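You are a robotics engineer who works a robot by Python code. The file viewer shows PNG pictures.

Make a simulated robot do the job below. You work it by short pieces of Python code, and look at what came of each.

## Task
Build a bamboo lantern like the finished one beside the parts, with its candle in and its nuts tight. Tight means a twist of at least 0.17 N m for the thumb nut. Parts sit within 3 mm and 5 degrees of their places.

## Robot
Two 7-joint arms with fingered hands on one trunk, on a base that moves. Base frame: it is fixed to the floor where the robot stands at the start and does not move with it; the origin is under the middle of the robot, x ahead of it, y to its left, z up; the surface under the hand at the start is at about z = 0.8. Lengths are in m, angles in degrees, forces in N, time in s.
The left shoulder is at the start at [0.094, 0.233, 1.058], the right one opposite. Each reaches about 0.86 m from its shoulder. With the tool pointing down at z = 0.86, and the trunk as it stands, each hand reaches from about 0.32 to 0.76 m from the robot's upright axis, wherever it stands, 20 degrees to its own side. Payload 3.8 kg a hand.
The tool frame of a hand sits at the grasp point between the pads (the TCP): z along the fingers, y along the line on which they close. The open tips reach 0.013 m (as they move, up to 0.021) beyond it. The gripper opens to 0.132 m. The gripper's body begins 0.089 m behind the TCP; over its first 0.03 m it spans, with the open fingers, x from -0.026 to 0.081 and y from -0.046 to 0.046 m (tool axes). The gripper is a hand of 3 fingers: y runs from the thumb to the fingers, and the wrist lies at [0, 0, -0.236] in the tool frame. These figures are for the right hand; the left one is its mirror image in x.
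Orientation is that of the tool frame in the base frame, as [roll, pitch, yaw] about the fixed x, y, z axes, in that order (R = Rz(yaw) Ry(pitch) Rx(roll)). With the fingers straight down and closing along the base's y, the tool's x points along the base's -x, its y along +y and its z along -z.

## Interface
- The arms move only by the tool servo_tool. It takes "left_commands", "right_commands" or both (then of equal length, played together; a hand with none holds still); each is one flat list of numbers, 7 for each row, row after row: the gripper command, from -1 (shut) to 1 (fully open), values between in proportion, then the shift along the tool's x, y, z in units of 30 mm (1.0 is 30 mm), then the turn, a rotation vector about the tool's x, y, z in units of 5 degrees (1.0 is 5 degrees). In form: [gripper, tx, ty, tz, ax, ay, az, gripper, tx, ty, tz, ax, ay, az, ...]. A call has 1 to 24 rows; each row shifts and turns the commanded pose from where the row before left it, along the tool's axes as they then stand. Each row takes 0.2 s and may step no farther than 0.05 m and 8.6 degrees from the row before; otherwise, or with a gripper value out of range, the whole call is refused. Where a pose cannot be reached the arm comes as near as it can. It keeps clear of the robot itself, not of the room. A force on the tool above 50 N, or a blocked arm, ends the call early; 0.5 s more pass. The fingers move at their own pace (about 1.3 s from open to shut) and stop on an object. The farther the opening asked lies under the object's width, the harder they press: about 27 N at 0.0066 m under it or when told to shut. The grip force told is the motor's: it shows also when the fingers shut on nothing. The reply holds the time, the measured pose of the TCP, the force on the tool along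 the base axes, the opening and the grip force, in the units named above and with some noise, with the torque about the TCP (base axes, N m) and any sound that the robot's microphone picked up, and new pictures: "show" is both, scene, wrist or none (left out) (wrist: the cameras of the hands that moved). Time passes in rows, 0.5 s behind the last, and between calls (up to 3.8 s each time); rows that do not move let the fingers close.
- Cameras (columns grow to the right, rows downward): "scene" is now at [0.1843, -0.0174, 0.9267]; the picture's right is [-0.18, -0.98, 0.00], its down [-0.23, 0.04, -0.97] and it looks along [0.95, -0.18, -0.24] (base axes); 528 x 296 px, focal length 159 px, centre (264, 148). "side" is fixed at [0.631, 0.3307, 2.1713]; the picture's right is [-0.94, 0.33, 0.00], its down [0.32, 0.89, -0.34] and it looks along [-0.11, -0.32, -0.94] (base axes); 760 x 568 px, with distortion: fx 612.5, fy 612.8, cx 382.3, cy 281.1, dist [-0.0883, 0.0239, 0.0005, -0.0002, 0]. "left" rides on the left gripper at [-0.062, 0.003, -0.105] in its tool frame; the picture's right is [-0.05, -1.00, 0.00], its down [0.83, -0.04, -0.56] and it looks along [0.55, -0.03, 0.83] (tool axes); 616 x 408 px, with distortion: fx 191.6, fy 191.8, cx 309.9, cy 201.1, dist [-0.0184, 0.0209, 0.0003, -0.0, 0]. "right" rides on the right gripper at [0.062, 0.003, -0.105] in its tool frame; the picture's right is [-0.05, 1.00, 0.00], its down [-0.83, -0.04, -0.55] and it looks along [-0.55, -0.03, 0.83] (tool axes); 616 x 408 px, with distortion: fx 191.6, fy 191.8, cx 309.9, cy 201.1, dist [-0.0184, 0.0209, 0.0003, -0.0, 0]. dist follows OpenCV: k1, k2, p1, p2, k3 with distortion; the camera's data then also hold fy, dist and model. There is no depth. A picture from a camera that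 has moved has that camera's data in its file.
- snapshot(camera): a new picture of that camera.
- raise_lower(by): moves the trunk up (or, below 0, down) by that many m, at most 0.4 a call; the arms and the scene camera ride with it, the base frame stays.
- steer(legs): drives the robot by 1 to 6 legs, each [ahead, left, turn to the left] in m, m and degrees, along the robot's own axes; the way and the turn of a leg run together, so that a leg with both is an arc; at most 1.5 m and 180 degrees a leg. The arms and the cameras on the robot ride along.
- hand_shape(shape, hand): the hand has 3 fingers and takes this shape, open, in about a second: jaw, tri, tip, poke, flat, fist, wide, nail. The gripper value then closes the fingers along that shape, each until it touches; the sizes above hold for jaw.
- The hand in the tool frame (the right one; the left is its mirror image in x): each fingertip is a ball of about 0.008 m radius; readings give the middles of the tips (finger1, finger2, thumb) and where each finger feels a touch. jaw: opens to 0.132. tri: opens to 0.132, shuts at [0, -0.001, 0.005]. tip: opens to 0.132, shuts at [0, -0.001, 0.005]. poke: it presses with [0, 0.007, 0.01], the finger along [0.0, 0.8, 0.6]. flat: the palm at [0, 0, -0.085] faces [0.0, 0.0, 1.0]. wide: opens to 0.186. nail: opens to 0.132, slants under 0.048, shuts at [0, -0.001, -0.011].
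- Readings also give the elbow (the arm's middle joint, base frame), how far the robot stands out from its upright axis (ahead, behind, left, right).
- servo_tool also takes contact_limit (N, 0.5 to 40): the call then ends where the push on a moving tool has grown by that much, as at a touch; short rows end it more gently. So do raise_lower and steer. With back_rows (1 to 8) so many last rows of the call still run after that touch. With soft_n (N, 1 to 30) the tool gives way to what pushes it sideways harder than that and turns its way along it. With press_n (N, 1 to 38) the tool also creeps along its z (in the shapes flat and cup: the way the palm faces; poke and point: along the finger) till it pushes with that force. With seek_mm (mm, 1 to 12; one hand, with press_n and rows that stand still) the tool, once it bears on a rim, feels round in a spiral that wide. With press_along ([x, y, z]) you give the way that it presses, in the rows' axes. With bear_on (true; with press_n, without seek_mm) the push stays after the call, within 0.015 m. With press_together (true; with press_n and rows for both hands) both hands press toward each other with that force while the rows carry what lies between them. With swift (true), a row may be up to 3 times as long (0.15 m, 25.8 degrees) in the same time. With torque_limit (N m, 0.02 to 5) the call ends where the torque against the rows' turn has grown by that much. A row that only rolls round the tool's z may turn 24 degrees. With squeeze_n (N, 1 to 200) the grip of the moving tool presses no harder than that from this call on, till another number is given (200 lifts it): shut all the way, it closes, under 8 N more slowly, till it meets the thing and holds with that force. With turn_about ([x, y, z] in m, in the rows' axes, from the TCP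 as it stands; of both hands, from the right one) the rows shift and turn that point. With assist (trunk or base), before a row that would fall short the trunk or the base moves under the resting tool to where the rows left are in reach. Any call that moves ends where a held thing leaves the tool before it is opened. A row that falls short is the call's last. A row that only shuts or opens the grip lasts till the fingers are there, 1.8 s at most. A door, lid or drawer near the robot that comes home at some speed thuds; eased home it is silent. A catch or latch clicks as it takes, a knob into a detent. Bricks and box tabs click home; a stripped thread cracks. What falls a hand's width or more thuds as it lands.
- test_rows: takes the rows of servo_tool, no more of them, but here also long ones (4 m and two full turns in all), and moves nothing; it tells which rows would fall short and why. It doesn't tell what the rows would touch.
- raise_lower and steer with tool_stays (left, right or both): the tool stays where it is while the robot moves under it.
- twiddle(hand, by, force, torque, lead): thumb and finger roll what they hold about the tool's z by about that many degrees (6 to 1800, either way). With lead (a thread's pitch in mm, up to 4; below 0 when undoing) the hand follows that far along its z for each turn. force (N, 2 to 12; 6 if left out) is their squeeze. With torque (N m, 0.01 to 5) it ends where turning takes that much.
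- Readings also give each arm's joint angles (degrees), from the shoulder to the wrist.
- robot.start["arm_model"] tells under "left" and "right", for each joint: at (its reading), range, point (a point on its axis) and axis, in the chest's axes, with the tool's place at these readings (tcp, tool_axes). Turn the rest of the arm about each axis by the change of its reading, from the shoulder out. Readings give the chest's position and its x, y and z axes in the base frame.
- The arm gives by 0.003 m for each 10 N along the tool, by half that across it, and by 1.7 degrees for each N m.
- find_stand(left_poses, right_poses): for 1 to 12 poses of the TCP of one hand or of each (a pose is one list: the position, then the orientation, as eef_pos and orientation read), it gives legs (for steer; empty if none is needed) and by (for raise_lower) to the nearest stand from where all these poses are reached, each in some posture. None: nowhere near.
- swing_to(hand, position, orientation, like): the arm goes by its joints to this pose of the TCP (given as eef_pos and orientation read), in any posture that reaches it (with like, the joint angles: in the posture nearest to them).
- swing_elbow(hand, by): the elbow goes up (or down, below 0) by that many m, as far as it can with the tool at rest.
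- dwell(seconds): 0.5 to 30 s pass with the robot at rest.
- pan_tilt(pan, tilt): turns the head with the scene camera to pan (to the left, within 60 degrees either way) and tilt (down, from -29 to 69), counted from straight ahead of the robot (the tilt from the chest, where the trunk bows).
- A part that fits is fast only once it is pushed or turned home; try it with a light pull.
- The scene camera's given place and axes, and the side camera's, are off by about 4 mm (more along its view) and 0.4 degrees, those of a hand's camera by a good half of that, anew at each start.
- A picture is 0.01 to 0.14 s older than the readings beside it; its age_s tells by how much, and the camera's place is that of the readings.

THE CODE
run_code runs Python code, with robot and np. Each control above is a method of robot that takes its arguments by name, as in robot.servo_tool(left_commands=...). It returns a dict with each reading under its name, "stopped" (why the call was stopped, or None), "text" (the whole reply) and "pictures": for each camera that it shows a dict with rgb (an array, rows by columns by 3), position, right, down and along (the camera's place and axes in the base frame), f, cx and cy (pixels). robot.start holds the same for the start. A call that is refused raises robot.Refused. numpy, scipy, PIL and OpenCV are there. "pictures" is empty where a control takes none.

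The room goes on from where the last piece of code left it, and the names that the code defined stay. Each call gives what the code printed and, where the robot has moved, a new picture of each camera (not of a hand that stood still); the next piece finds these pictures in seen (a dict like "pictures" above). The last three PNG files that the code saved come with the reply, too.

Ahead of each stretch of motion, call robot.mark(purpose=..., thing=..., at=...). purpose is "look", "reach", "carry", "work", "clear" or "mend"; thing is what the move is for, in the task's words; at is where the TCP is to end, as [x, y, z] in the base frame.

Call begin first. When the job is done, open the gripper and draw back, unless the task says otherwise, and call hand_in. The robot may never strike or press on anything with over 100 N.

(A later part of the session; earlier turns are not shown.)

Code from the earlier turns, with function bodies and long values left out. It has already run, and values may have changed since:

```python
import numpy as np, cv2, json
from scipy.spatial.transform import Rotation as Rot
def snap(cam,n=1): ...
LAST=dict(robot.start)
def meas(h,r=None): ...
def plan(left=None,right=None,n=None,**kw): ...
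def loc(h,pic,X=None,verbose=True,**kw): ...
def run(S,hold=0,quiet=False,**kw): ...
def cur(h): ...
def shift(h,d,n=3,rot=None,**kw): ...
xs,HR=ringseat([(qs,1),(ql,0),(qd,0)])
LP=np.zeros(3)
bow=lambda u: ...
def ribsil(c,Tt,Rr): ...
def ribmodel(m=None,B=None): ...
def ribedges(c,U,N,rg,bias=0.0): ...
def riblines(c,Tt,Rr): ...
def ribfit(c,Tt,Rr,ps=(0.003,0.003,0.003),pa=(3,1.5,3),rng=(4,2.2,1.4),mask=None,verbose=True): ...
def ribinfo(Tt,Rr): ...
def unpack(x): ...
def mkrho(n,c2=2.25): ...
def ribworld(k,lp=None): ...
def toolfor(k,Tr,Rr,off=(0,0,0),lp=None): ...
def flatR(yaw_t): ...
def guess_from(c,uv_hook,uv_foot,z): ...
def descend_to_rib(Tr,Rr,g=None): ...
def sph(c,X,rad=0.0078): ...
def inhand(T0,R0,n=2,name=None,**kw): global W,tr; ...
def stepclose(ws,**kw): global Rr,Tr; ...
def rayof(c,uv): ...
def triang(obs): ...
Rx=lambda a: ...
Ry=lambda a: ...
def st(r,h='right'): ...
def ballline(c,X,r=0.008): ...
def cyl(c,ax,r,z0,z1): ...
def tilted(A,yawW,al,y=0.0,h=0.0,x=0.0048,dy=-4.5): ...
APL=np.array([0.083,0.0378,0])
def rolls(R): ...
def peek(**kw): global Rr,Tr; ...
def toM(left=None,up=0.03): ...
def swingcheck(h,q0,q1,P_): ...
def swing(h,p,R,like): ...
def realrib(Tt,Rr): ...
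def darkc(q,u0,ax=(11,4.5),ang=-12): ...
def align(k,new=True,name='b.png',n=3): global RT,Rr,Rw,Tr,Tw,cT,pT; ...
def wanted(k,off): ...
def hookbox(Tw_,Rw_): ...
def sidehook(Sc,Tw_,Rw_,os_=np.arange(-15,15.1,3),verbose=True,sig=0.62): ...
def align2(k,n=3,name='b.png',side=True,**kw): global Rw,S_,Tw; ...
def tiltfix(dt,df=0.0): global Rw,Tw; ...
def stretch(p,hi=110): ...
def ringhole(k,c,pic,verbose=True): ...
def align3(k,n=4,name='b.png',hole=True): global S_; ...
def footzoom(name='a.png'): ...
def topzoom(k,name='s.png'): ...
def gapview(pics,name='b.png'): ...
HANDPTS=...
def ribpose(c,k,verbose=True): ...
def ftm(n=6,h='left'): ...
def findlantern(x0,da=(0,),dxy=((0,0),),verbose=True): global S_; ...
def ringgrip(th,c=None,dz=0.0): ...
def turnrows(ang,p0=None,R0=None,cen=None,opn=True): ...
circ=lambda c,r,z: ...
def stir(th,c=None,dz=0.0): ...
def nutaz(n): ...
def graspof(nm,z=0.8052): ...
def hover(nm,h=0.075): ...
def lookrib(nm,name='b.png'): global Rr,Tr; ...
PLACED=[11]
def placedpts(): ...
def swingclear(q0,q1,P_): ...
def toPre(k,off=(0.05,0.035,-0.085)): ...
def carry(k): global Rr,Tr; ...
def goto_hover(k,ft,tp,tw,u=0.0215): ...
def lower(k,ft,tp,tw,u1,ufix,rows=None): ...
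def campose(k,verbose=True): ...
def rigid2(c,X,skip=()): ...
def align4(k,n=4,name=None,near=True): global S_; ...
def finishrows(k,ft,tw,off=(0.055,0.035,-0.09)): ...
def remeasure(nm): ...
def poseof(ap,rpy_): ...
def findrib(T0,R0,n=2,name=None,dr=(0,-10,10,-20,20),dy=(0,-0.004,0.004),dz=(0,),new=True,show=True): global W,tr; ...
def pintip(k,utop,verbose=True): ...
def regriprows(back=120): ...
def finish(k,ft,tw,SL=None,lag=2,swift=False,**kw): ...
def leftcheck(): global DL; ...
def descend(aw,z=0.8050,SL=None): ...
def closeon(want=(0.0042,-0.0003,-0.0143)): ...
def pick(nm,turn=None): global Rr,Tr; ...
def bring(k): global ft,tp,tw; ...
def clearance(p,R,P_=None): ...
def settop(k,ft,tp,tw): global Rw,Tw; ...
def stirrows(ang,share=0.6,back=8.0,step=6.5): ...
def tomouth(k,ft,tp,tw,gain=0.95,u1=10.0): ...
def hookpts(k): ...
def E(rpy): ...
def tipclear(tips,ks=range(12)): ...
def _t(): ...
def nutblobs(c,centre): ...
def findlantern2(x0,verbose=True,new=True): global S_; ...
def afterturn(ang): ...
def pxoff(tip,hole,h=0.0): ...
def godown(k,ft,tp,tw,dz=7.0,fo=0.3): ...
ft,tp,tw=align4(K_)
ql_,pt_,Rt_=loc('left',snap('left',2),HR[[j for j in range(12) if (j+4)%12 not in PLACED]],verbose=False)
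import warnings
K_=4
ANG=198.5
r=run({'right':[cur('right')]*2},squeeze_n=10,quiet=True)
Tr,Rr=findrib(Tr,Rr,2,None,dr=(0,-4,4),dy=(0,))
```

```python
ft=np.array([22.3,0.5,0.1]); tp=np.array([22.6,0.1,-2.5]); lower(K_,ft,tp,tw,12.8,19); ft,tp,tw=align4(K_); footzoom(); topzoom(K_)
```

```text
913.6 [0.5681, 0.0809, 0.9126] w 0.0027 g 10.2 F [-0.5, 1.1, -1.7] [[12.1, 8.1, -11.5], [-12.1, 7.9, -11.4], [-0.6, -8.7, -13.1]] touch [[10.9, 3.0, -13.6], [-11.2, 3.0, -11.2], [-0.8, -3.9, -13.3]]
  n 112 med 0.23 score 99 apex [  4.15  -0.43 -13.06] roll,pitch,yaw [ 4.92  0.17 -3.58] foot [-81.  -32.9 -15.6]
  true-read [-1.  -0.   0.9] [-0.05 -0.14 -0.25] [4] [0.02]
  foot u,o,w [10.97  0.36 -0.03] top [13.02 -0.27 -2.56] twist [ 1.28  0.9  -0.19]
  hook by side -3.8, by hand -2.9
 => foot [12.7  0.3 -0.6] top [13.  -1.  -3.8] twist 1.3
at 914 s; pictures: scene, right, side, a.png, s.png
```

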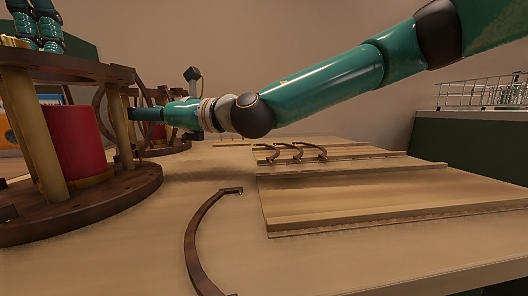

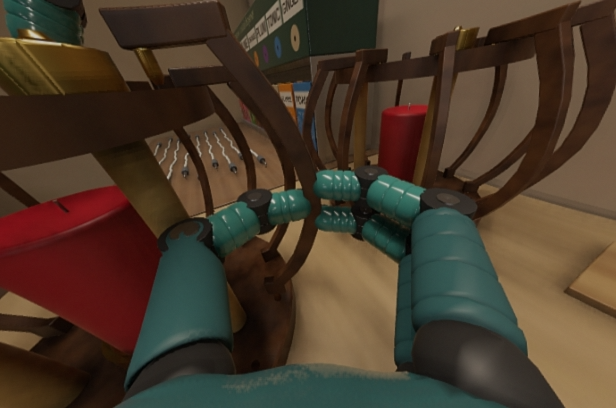

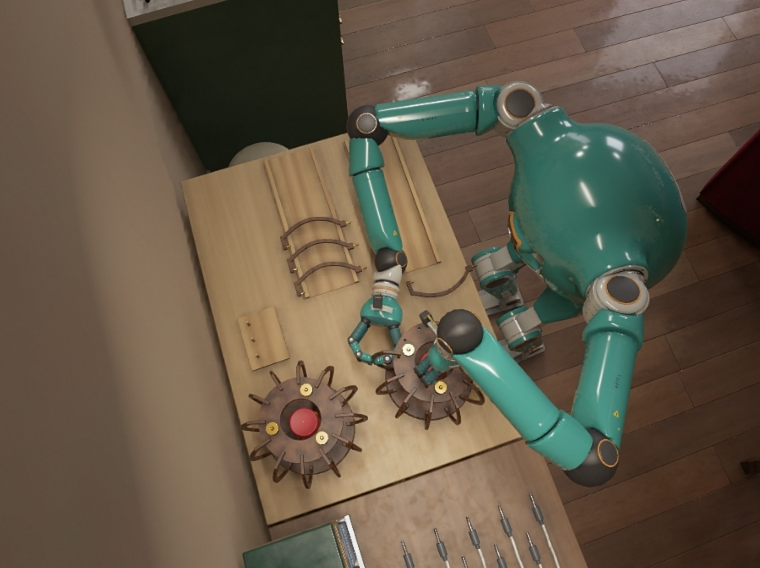

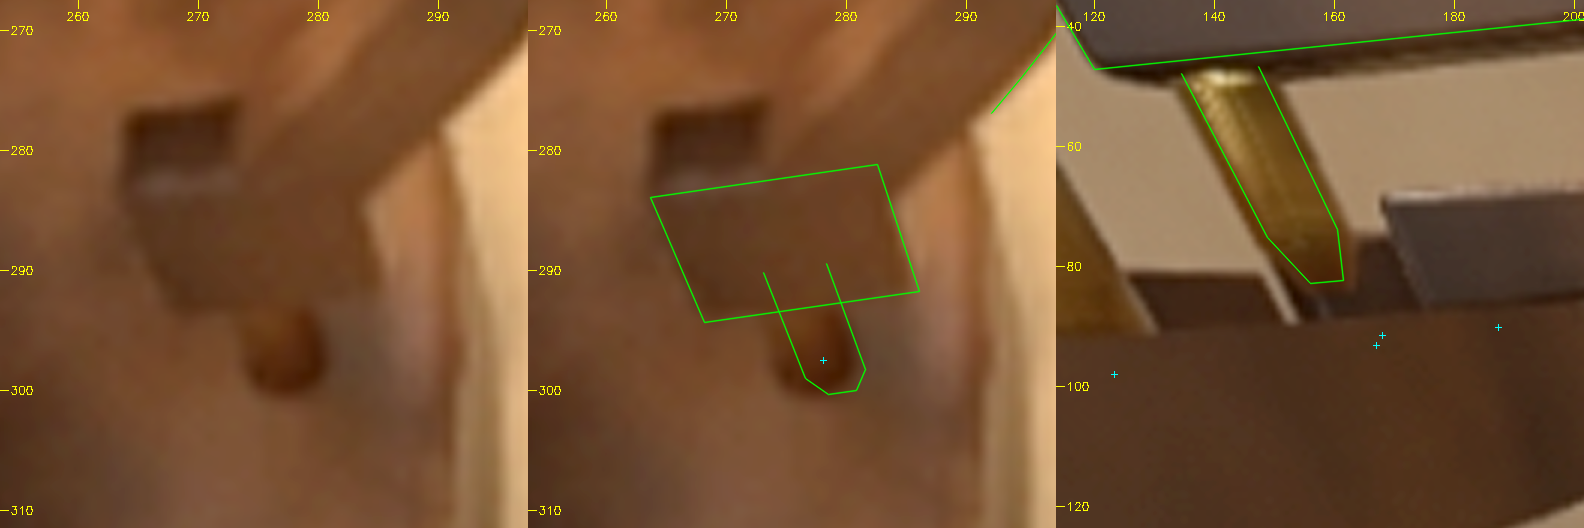

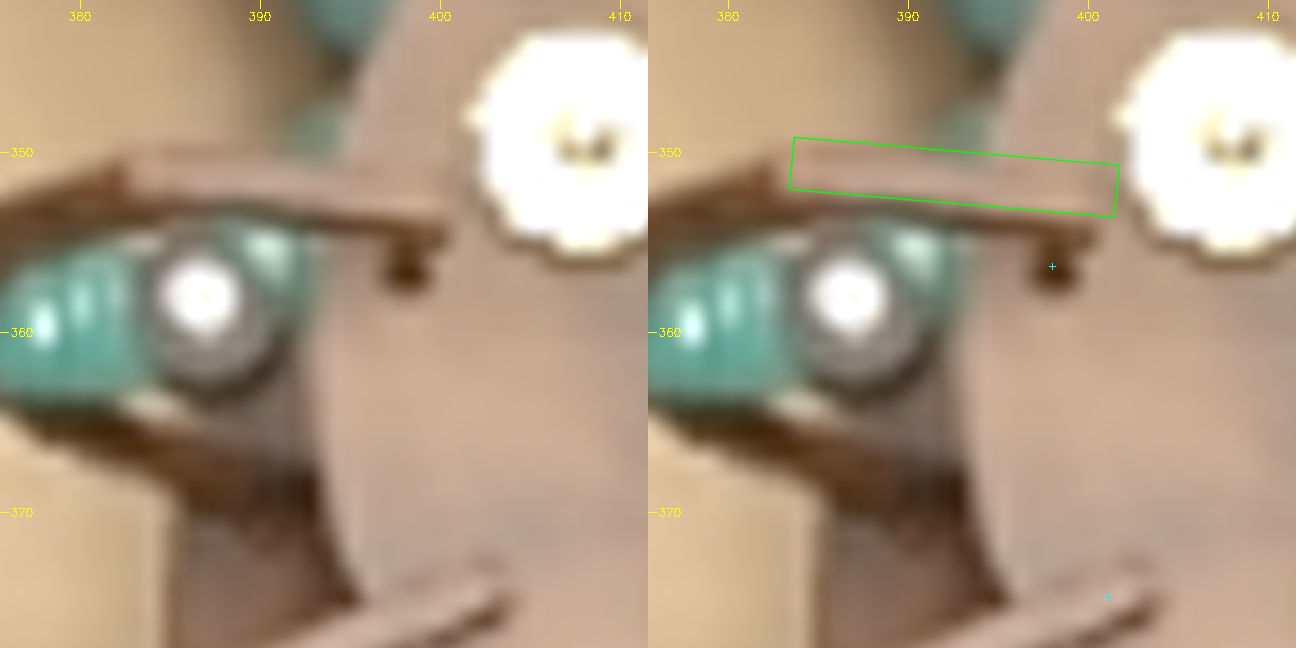

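```python
godown(K_,ft,np.array([13.0,-0.4,-3.5]),tw,dz=6.5); ft,tp,tw=align4(K_); topzoom(K_)
```

```text
move [ 1.   1.6 -0.6]
915.1 [0.569, 0.0815, 0.9069] w 0.0028 g 10.1 F [-0.1, 0.7, 0.5] [[12.1, 8.1, -11.5], [-12.1, 7.9, -11.4], [-0.6, -8.7, -13.1]] touch [[10.6, 3.3, -12.9], [-11.5, 2.7, -11.9], [-0.5, -4.5, -13.4]]
  n 112 med 0.27 score 95 apex [  4.17  -0.39 -12.97] roll,pitch,yaw [ 4.27  0.5  -3.59] foot [-81.  -32.9 -14.7]
  true-read [-1.4  0.4  1.1] [-0.03 -0.12 -0.25] [3] [0.01]
  foot u,o,w [5.84 0.46 0.14] top [ 7.91 -0.23  0.71] twist [ 0.66 -0.21 -0.19]
  hook by side -0.1, by hand 0.3
 => foot [ 7.5  0.4 -0.5] top [ 7.9 -1.2 -0.1] twist 0.7
at 915 s; pictures: scene, right, side, s.png
```

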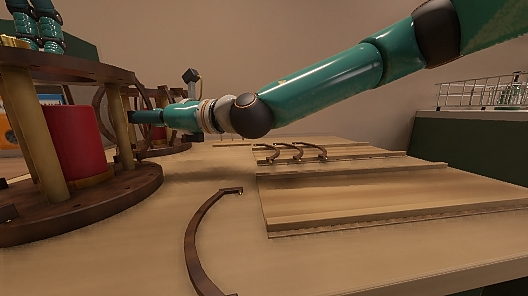

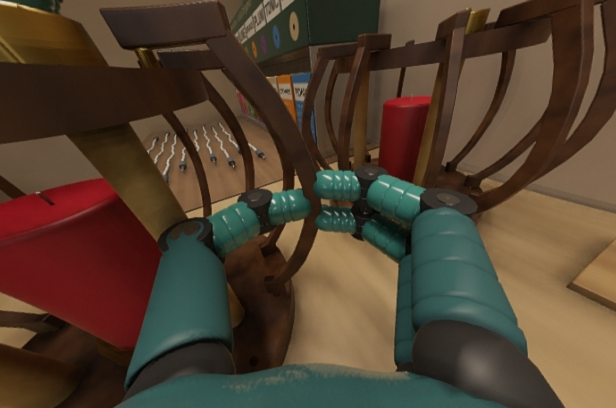

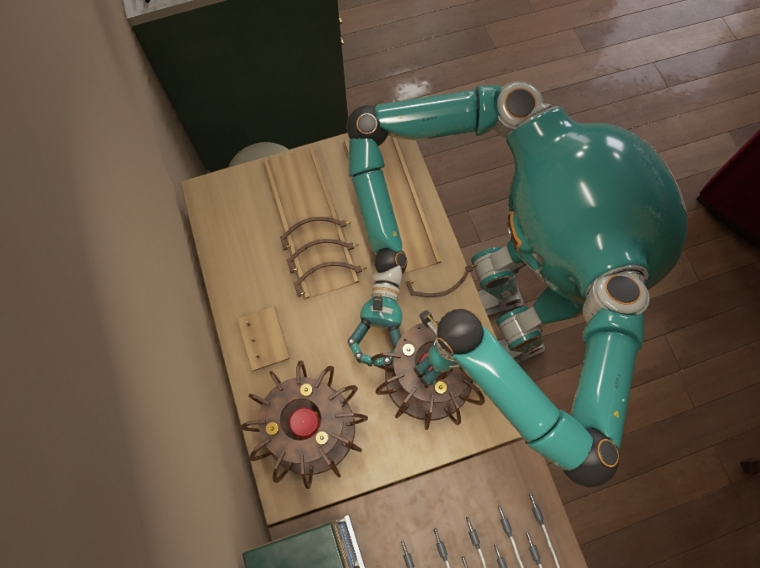

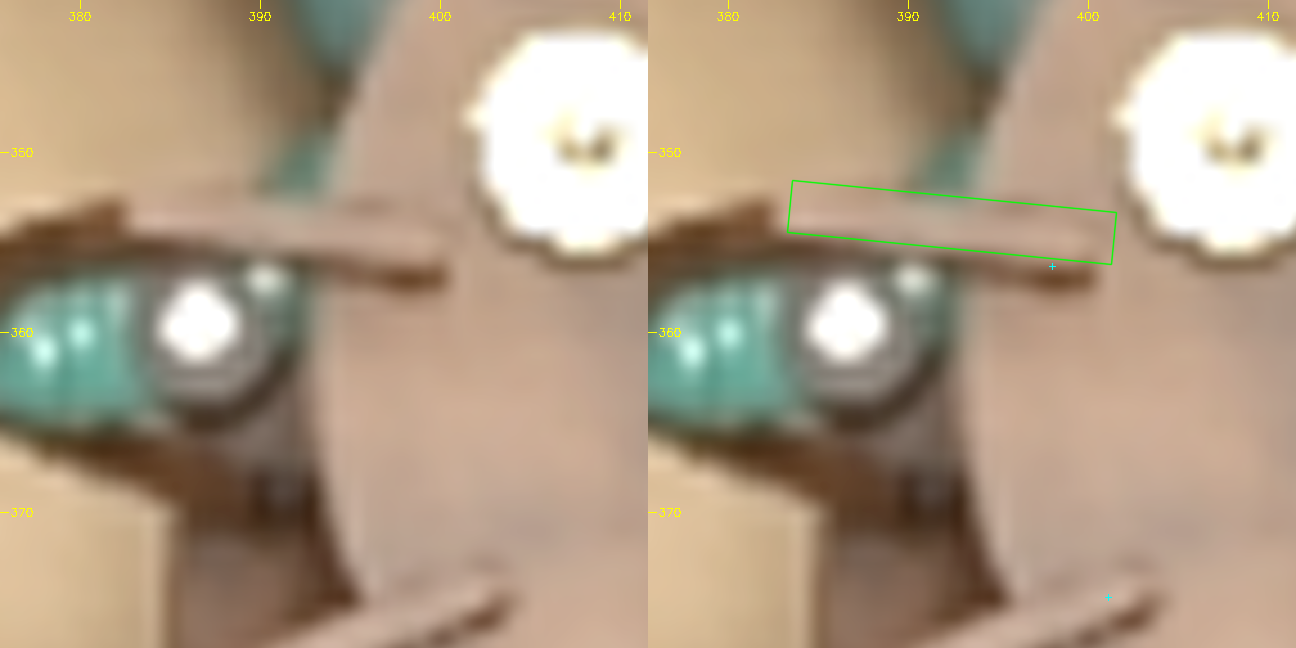

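```python
ANG=228.5; finish(K_,ft,tw,stirrows(ANG),lag=0); afterturn(ANG); leftcheck()
print(HANDPTS.shape, HANDPTS.min(0),HANDPTS.max(0))
```

```text
t 919.9 stopped None
919.9 [0.4309, 0.133, 0.9977] w 0.0672 g 0.0 F [-0.4, -0.2, 0.4] [[-11.2, 42.0, 4.3], [12.1, 40.9, 4.6], [0.9, -44.0, 3.9]] touch None
919.9 [0.5604, -0.0135, 0.9537] w 0.0175 g 0.1 F [-0.1, -0.1, 0.5] [[12.0, 16.4, -10.4], [-11.9, 17.3, -11.2], [-0.2, -18.3, -11.8]] touch None
lantern [-15.84   9.54 228.12] nuts [1] [[0.07, 0.19]] holes 3 [0.02 0.31 0.33]
twists [(11, -0.0), (10, -0.0), (9, -0.0), (8, -1.7), (7, -2.4), (6, -1.6), (5, -1.7), (4, -0.1)]
  left true-read [-0.1 -0.7  0.3] [0.   0.02 0.05] n 2 maxres 0.07
  left true-wanted [ 0.4  1.8 -0.5] gaps [np.float64(21.6), np.float64(24.9)] heights [19.8 19.5 20.4]
(23, 3) [-0.055 -0.062 -0.236] [ 0.085  0.06  -0.003]
at 920 s; pictures: scene, right, left, side
```

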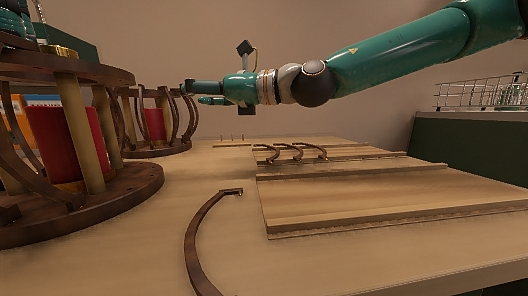

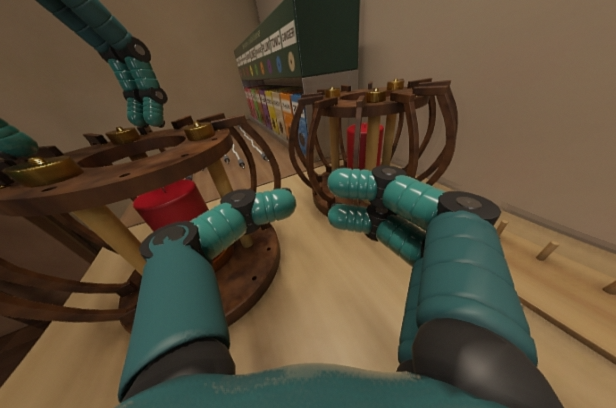

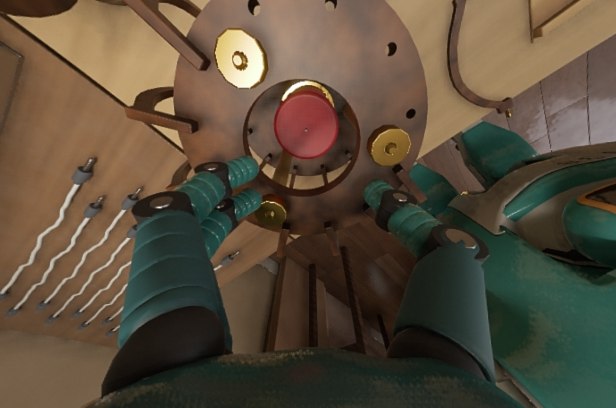

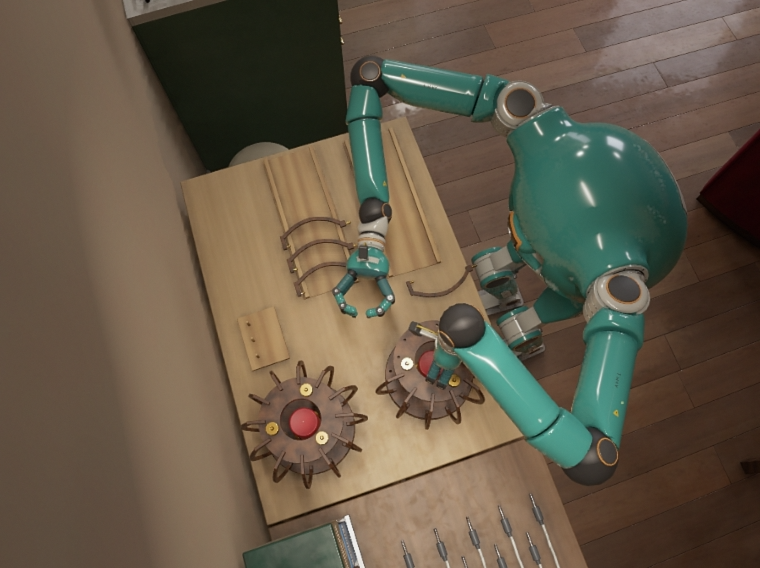

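```python
def carry(k):
    global Tr,Rr
    pF,RF=toolfor(k,Tr,Rr); robot.mark(purpose='carry',thing='rib',at=[float(x) for x in pF])
    S=toM(up=0.035); r=run(S,quiet=True,squeeze_n=10); st(r); assert not r['stopped'],r['stopped']
    Tr,Rr=findrib(Tr,Rr,2,None,dr=(0,-5,5),dy=(0,)); assert ribfit.info[0]>80 and abs((Tr+Rr@APL)[2]+0.012)<0.004
K_=3; pick('F2'); bring(K_)
```

```text
side F2 [0.1 0.  0. ] (np.int64(139), np.float64(0.13999528278538437))
  swing [121.  69. -85.  86. -79.  89. -42.] [0.836 0.138 0.227]
t 923.1 stopped: None
  right [0.5883, -0.3278, 0.88] [178.3, -0.2, -5.0] F [0.2, 1.3, -0.1] T [0.02, 0.03, -0.04] w 0.0175 g 0.0 q [121.3, 69.3, -83.8, 86.1, -79.0, 89.6, -41.5]
  n 141 med 0.25 score 130 apex [ 3.88 -1.72 63.97] roll,pitch,yaw [ 1.58 -1.27 -4.64] foot [-81.9 -32.6  61.2]
  apex by reading [ 0.5924 -0.3283  0.816 ] yaw -0.4 side [ 0.5929 -0.326   0.8214] cmd-read [-0.3  0.6  0.2]
924.6 [0.5871, -0.327, 0.8041] w 0.0175 g 0.1 F [0.1, 0.4, -0.3] [[12.0, 16.4, -10.4], [-11.9, 17.3, -11.2], [-0.2, -18.3, -11.8]] touch None
  n 134 med 0.28 score 111 apex [  4.71   0.75 -11.5 ] roll,pitch,yaw [ 2.87 -0.63 -3.67] foot [-80.5 -31.6 -14.1]
927.0 [0.5873, -0.3271, 0.8044] w 0.0066 g 5.0 F [-0.5, 0.6, 0.9] [[12.2, 10.4, -10.9], [-12.6, 11.1, -12.5], [-0.4, -10.8, -13.5]] touch [[10.0, 2.8, -10.8], [-10.0, 4.0, -12.1], [1.0, -3.4, -13.5]]
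  n 110 med 0.19 score 89 apex [  4.98  -0.82 -11.36] roll,pitch,yaw [ 2.12 -1.2  -5.26] foot [-81.1 -30.8 -14.3]
  rows 14 rib z [0.822 0.843 0.864 0.881 0.896 0.911 0.923 0.929 0.928 0.925 0.921 0.917 0.914 0.913]
930.3 [0.5195, -0.0994, 0.9465] w 0.0042 g 10.0 F [0.7, 0.0, -0.4] [[12.2, 10.4, -10.9], [-12.7, 9.1, -10.9], [-0.1, -10.2, -12.5]] touch [[9.6, 3.8, -11.7], [-9.9, 4.4, -12.4], [0.2, -3.7, -13.5]]
  n 107 med 0.23 score 98 apex [  5.25  -0.28 -12.79] roll,pitch,yaw [ 2.66  0.22 -4.  ] foot [-80.2 -32.2 -13.9]
  swing [ 114.   62.  -97.  116.  -54.  -28. -123.] [0.897 0.128 0.226] [0.857 0.126 0.24 ] ribs 0.127
932.7 [0.5636, -0.0083, 0.9509] w 0.004 g 9.8 F [0.4, -0.2, -0.7] [[11.7, 9.5, -10.6], [-12.7, 9.1, -10.9], [-0.1, -10.2, -12.5]] touch [[11.5, 3.4, -11.0], [-10.7, 3.5, -11.8], [0.5, -4.2, -12.2]]
  n 112 med 0.24 score 106 apex [  4.72  -0.42 -11.88] roll,pitch,yaw [ 2.93 -0.3  -3.57] foot [-80.5 -32.9 -14. ]
  true-read [-1.8 -0.1  0.9] [-0.05 -0.1  -0.23] [2] [0.02]
  foot u,o,w [ 50.14  34.15 -82.55] top [ 52.22  34.12 -81.91] twist [ 0.31 -0.3   0.11]
  ring hole alone [-0.1 -0.5  0.2] fit [ 0.  -0.4  0.2] 2
 => foot [ 51.8  34.  -83.2] top [ 52.2  32.9 -82.2] twist 0.3
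934.5 [0.5707, 0.0783, 0.9204] w 0.0033 g 10.0 F [-0.2, 0.5, -0.6] [[11.3, 9.7, -10.5], [-11.8, 8.5, -11.8], [-0.1, -10.2, -12.5]] touch [[10.5, 4.4, -11.2], [-10.6, 2.3, -11.8], [-0.4, -4.6, -12.1]]
  n 112 med 0.32 score 92 apex [  4.61  -0.21 -10.35] roll,pitch,yaw [ 4.78 -2.35 -3.57] foot [-80.5 -32.4 -16.6]
  true-read [-1.2 -0.   0.9] [-0.05 -0.13 -0.25] [] []
  foot u,o,w [20.07  2.96 -3.46] top [22.19  4.55  1.88] twist [ 1.99 -2.19  0.79]
  hook by side 1.6, by hand 1.6
  ring hole do -2.5 contrast 0
 => foot [21.8  2.9 -4.1] top [22.2  3.3  1.6] twist 2.0
  pin tip px [278.2 301.5] (model [280.1 301.8]) contrast 0.11 -> h,o,w [ 6.2  1.6 -4.5]
at 935 s; pictures: scene, right, side, a.png, s.png
```

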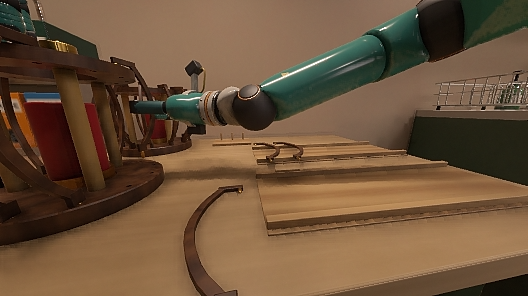

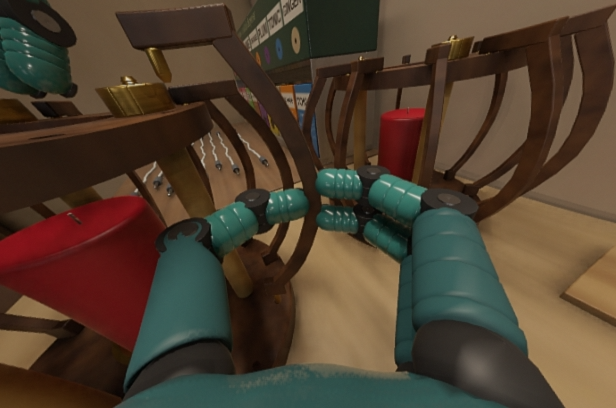

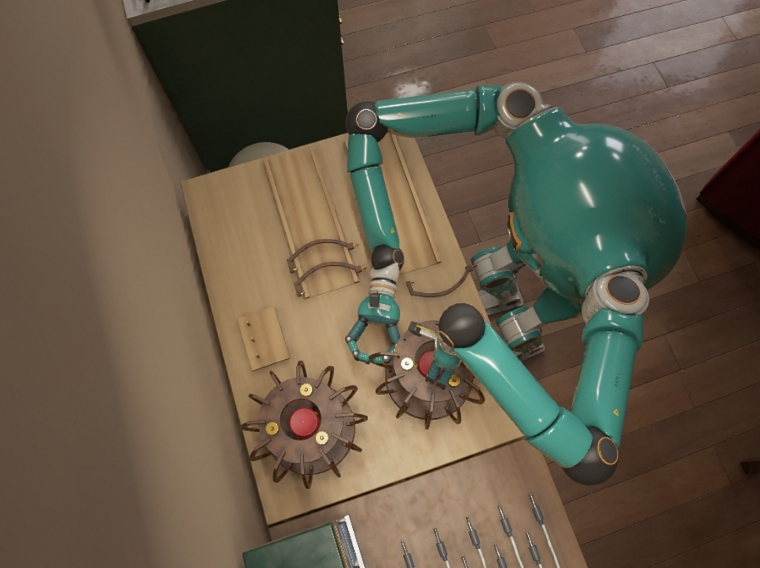

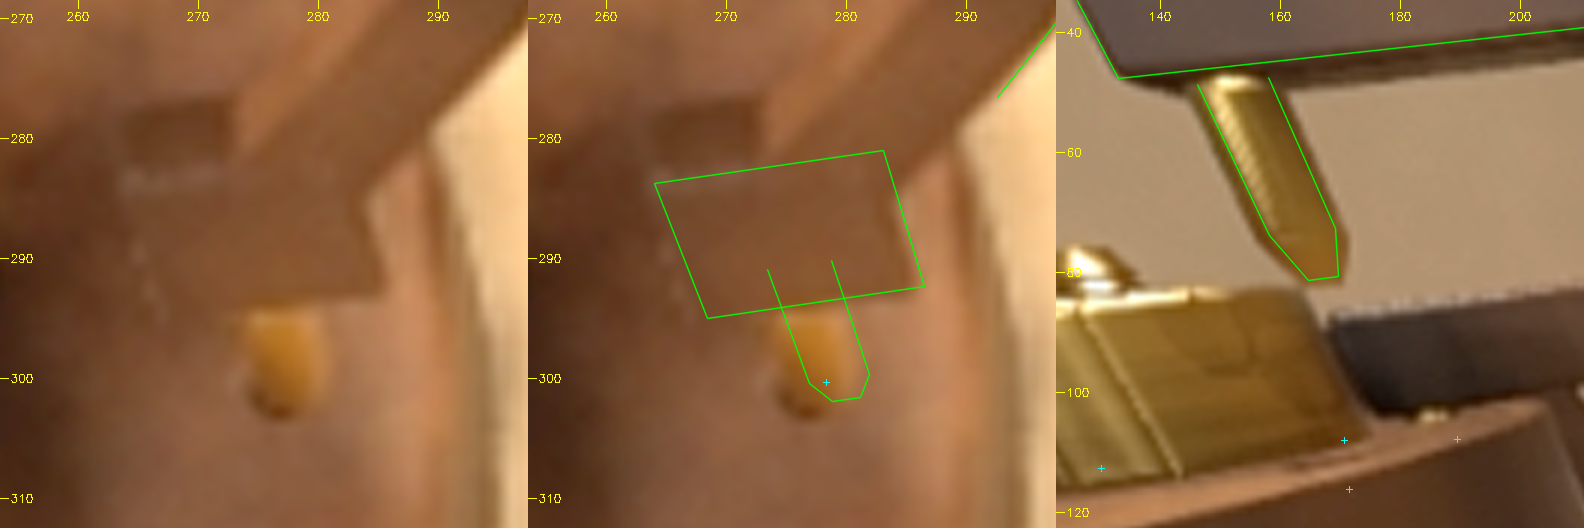

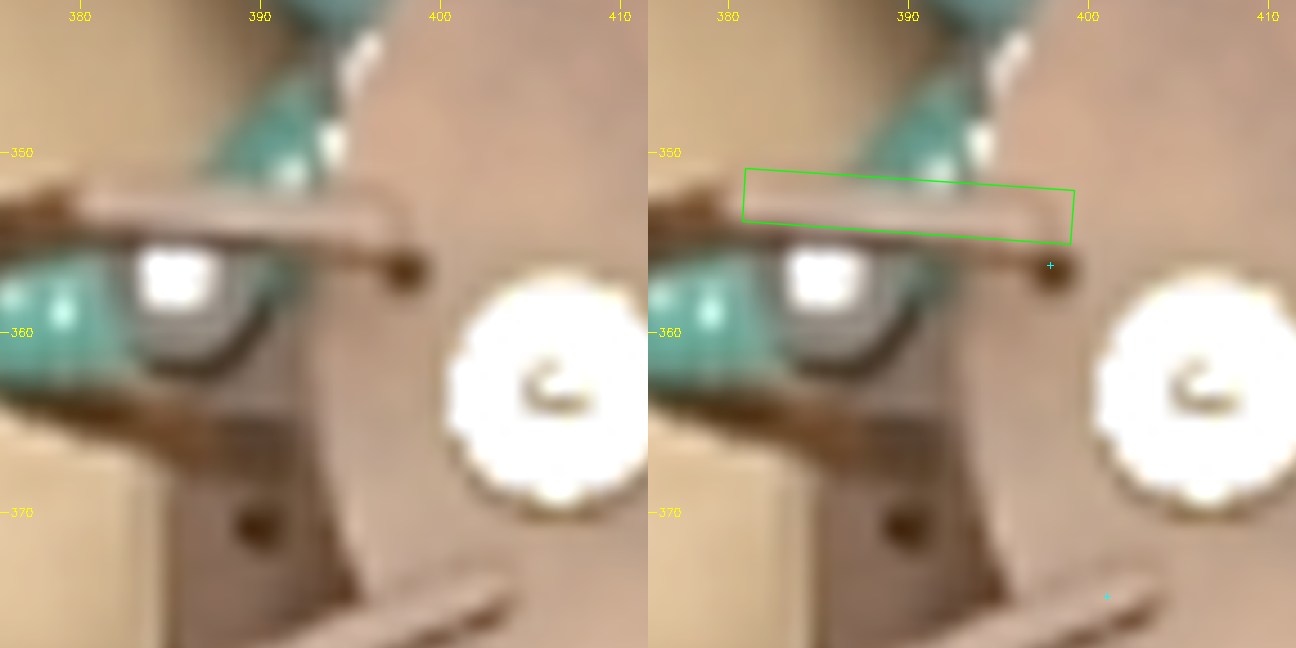

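```python
print(pxoff((278.2,301.5),(277.0,300.2),6.2))
ft=np.array([21.8,3.1,-3.9]); tp=np.array([22.2,4.4,1.6]); settop(K_,ft,tp,tw-1.5); p_,R_=wanted(K_,(0.0205,0,0))
r=run(plan(right=[(p_,R_)],n=3),quiet=True); st(r); ft,tp,tw=align4(K_); pintip(K_,tp[0]); footzoom(); topzoom(K_)
```

```text
[ 6.2  2.9 -4.8]
935.4 [0.5666, 0.0814, 0.9187] w 0.0033 g 9.4 F [0.7, 0.1, -0.4] [[11.3, 9.7, -10.5], [-11.8, 8.5, -11.8], [-0.1, -10.2, -12.5]] touch [[11.0, 4.0, -10.5], [-9.4, 2.7, -11.6], [0.1, -4.4, -11.4]]
  n 113 med 0.19 score 106 apex [  4.72  -0.32 -12.02] roll,pitch,yaw [ 3.69 -2.27 -3.21] foot [-80.2 -33.1 -17.5]
  true-read [-1.2  0.4  1.2] [-0.03 -0.13 -0.25] [3] [0.04]
  foot u,o,w [18.13 -2.53  0.26] top [20.34 -1.05  0.1 ] twist [0.41 0.   0.67]
  hook by side 0.5, by hand -0.2
 => foot [19.8 -2.6 -0.3] top [20.3 -2.6  0.5] twist 0.4
  pin tip px [278.  301.3] (model [278.8 302.8]) contrast 0.07 -> h,o,w [ 4.3 -3.   0.5]
at 935 s; pictures: scene, right, side, a.png, s.png
```

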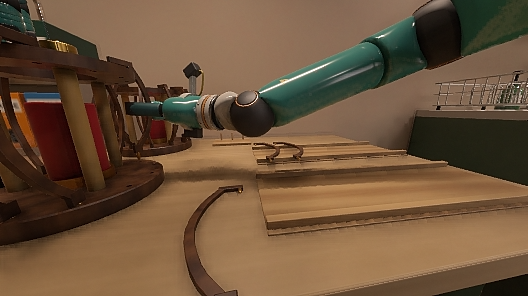

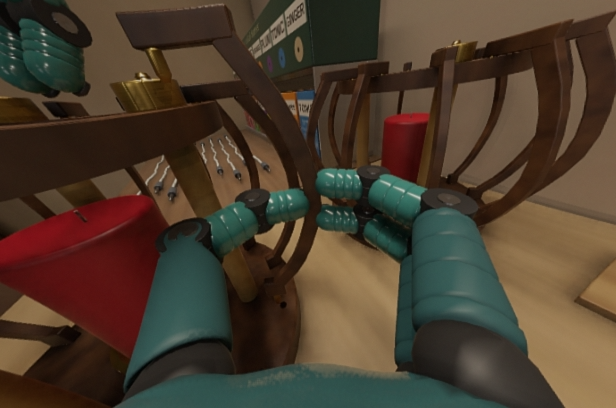

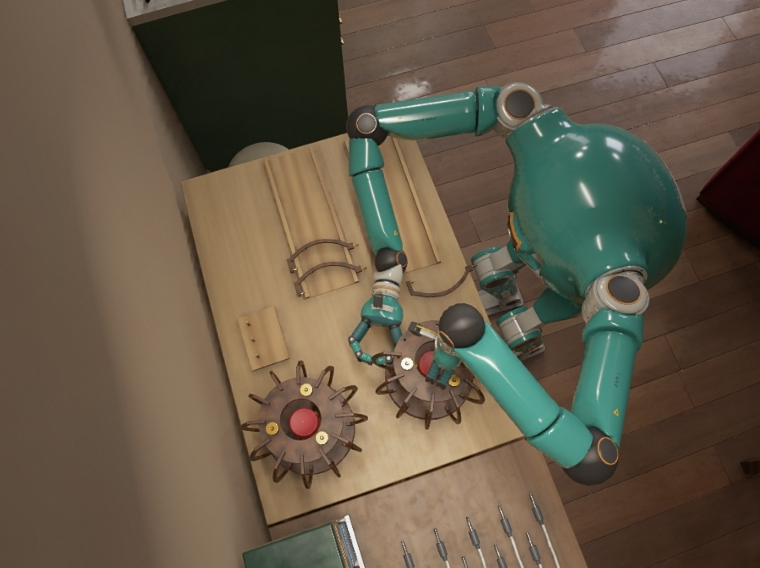

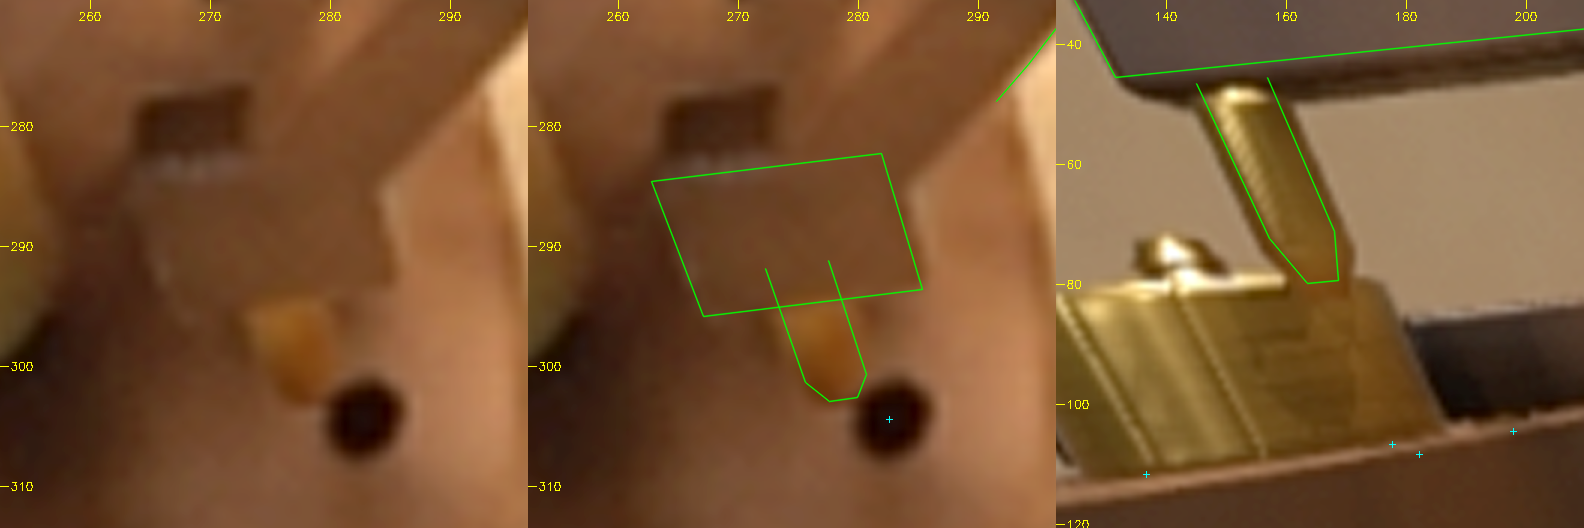

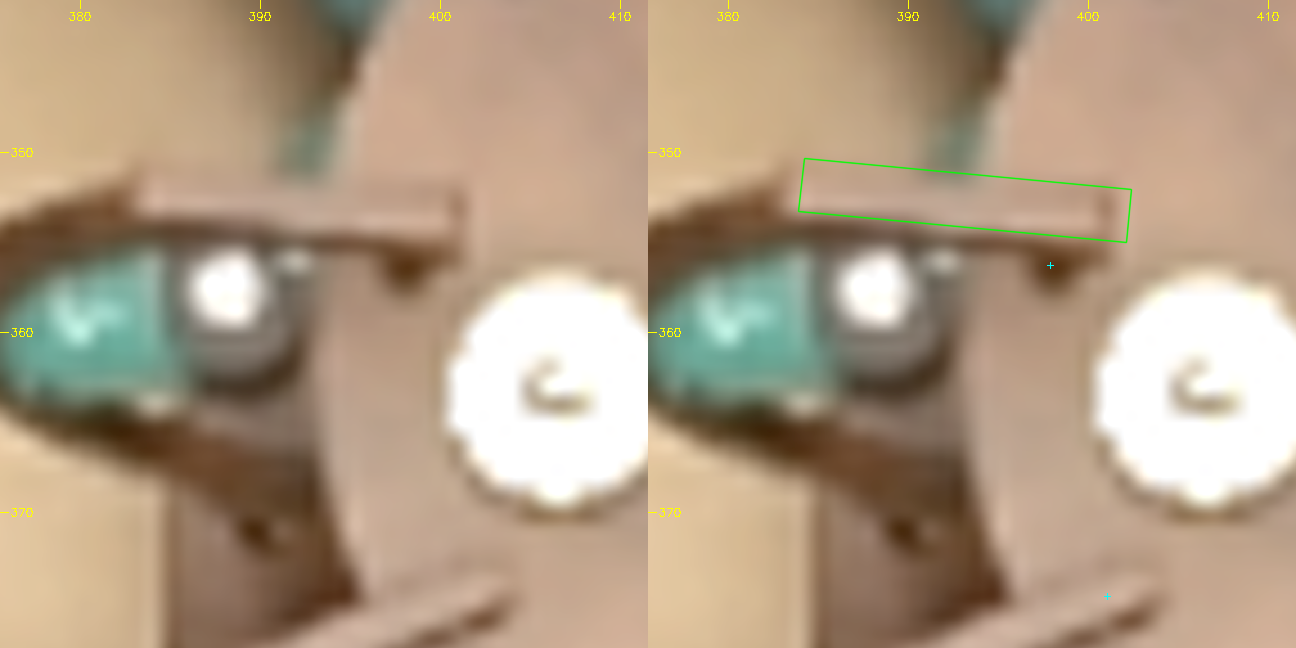

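```python
def lag():
    Hk,Rd=ribworld(K_); e=Rd.T@(cur('right')[0]-meas('right')[0])*1e3; a=np.degrees(Rd.T@Rot.from_matrix(cur('right')[1]@meas('right')[1].T).as_rotvec()); print('  cmd-read u,o,w',e.round(1),a.round(2)); return e
e_=lag()
ft=np.array([19.8,-2.5-0.4*e_[1]*-1,0.0+0.4*(e_[2]-0.5)]); tp=np.array([20.3,-2.0+0.4*e_[1],0.4+0.4*(e_[2]-0.5)]); print(ft,tp); lower(K_,ft,tp,tw,12.8,18.5); lag(); ft,tp,tw=align4(K_); footzoom(); topzoom(K_)
```

```text
cmd-read u,o,w [ 0.7 -0.   1. ] [ 0.07  0.07 -0.13]
[19.8    -2.507   0.2079] [20.3    -2.007   0.6079]
936.5 [0.5679, 0.0819, 0.9121] w 0.0033 g 10.0 F [0.5, -0.6, 0.5] [[11.3, 9.7, -10.5], [-11.8, 8.5, -11.8], [-0.1, -10.2, -12.5]] touch [[10.5, 4.3, -10.3], [-10.9, 2.4, -12.5], [0.1, -3.6, -11.6]]
  cmd-read u,o,w [ 0.5  1.3 -0.4] [-0.12  0.1   0.23]
  n 108 med 0.32 score 92 apex [  4.64  -0.24 -10.23] roll,pitch,yaw [ 5.09 -2.57 -3.55] foot [-80.5 -32.4 -16.9]
  true-read [-0.6 -0.4  0.7] [-0.07 -0.15 -0.26] [3] [0.07]
  foot u,o,w [10.38  0.88  1.47] top [12.37 -0.23  1.21] twist [ 2.   -0.12 -0.3 ]
  hook by side -0.2, by hand 0.9
 => foot [12.1  0.8  0.9] top [12.4 -0.8 -0.2] twist 2.0
at 937 s; pictures: scene, right, side, a.png, s.png
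```

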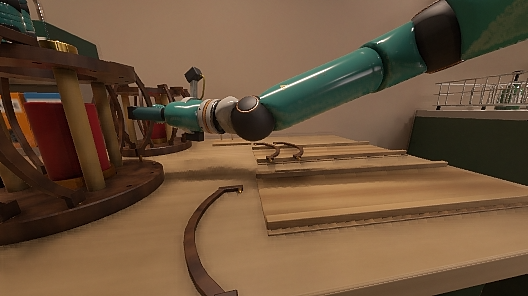

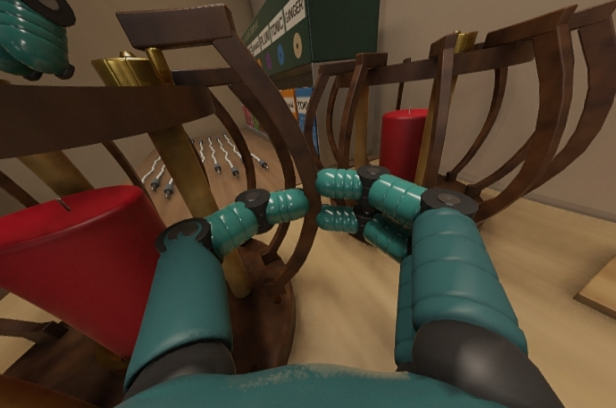

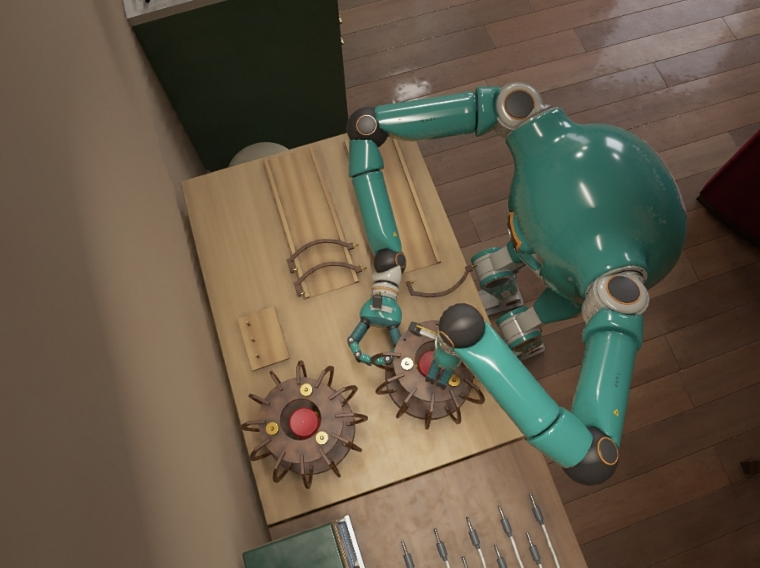

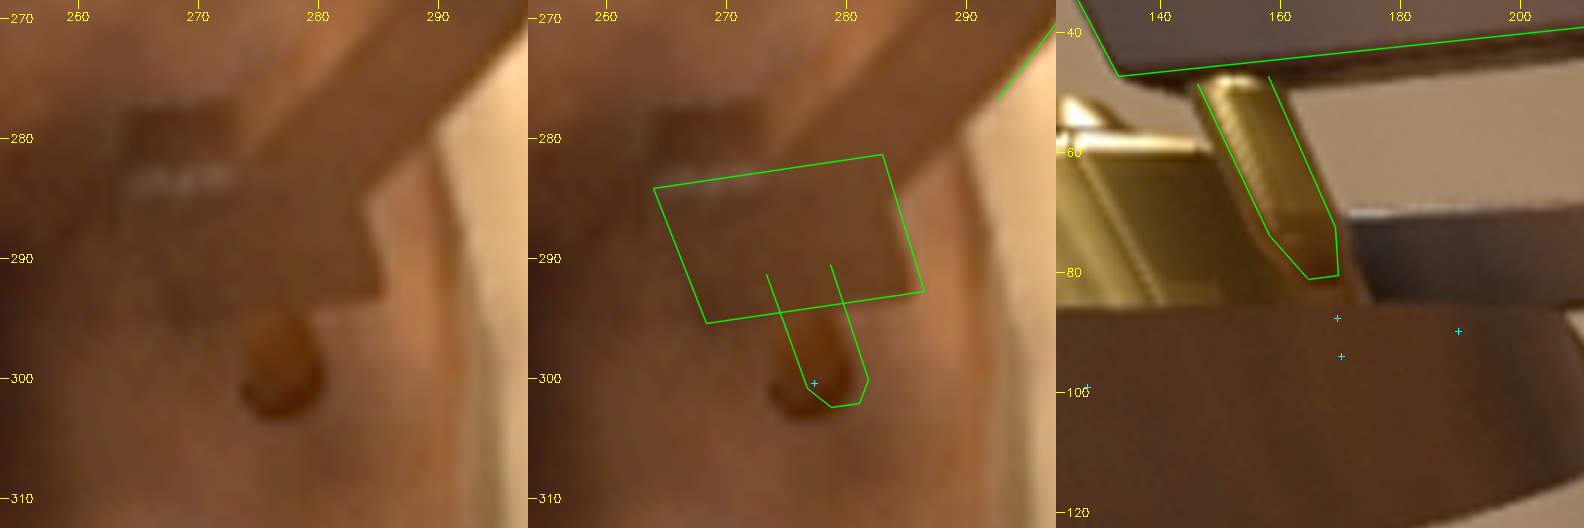

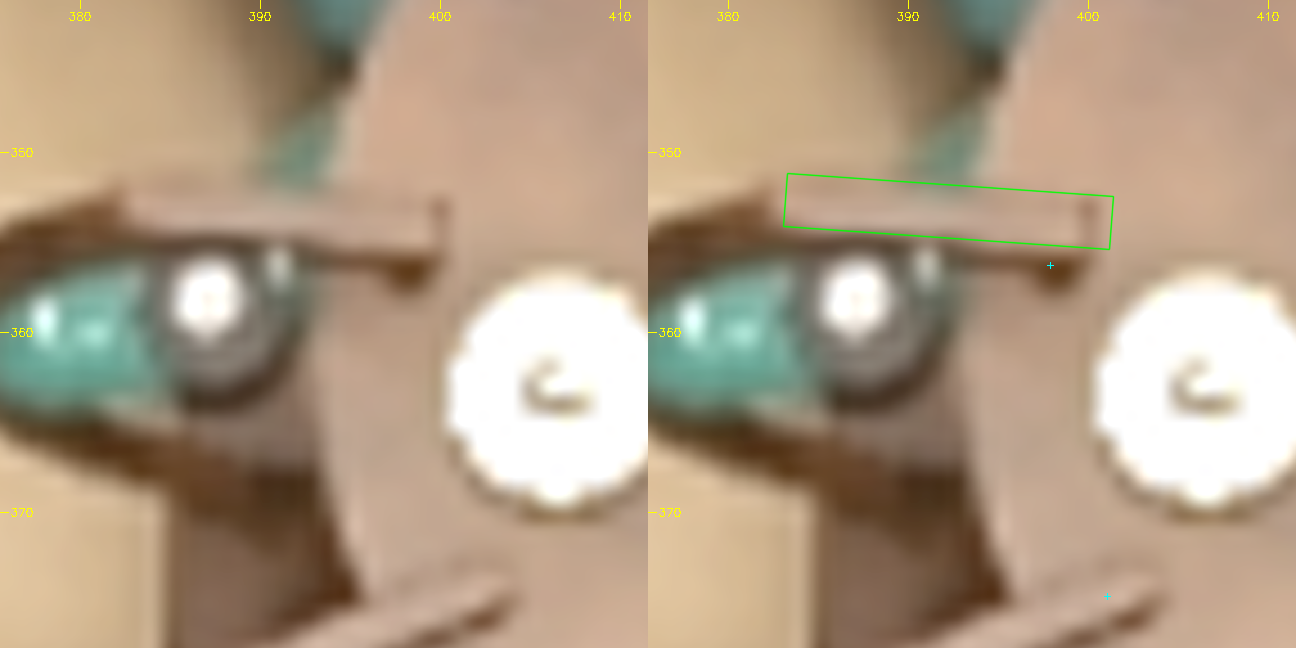

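```python
Hk,Rd=ribworld(K_); r=shift('right',Rd@[-0.0065,-0.0005,0.0],3,quiet=True); st(r); lag(); ft,tp,tw=align4(K_); topzoom(K_)
```

```text
937.5 [0.5677, 0.0816, 0.9049] w 0.0036 g 9.9 F [-1.0, 0.5, 0.4] [[11.2, 8.6, -11.3], [-11.8, 8.5, -11.8], [-0.1, -10.2, -12.5]] touch [[11.6, 2.8, -11.5], [-10.9, 3.0, -12.0], [0.4, -4.5, -11.8]]
  cmd-read u,o,w [ 1.2  0.8 -0. ] [-0.02  0.11  0.22]
  n 116 med 0.34 score 94 apex [  4.67  -0.39 -10.6 ] roll,pitch,yaw [ 5.13 -2.79 -3.71] foot [-80.5 -32.2 -17.6]
  true-read [-2.1  1.5  2.1] [ 0.01 -0.11 -0.24] [3] [0.15]
  foot u,o,w [ 4.51 -1.35  1.6 ] top [ 6.46 -2.74  1.79] twist [ 1.98 -0.29 -0.4 ]
  hook by side 0.7, by hand 1.5
 => foot [ 6.2 -1.4  1. ] top [ 6.5 -3.5  0.7] twist 2.0
at 938 s; pictures: scene, right, side, s.png
```

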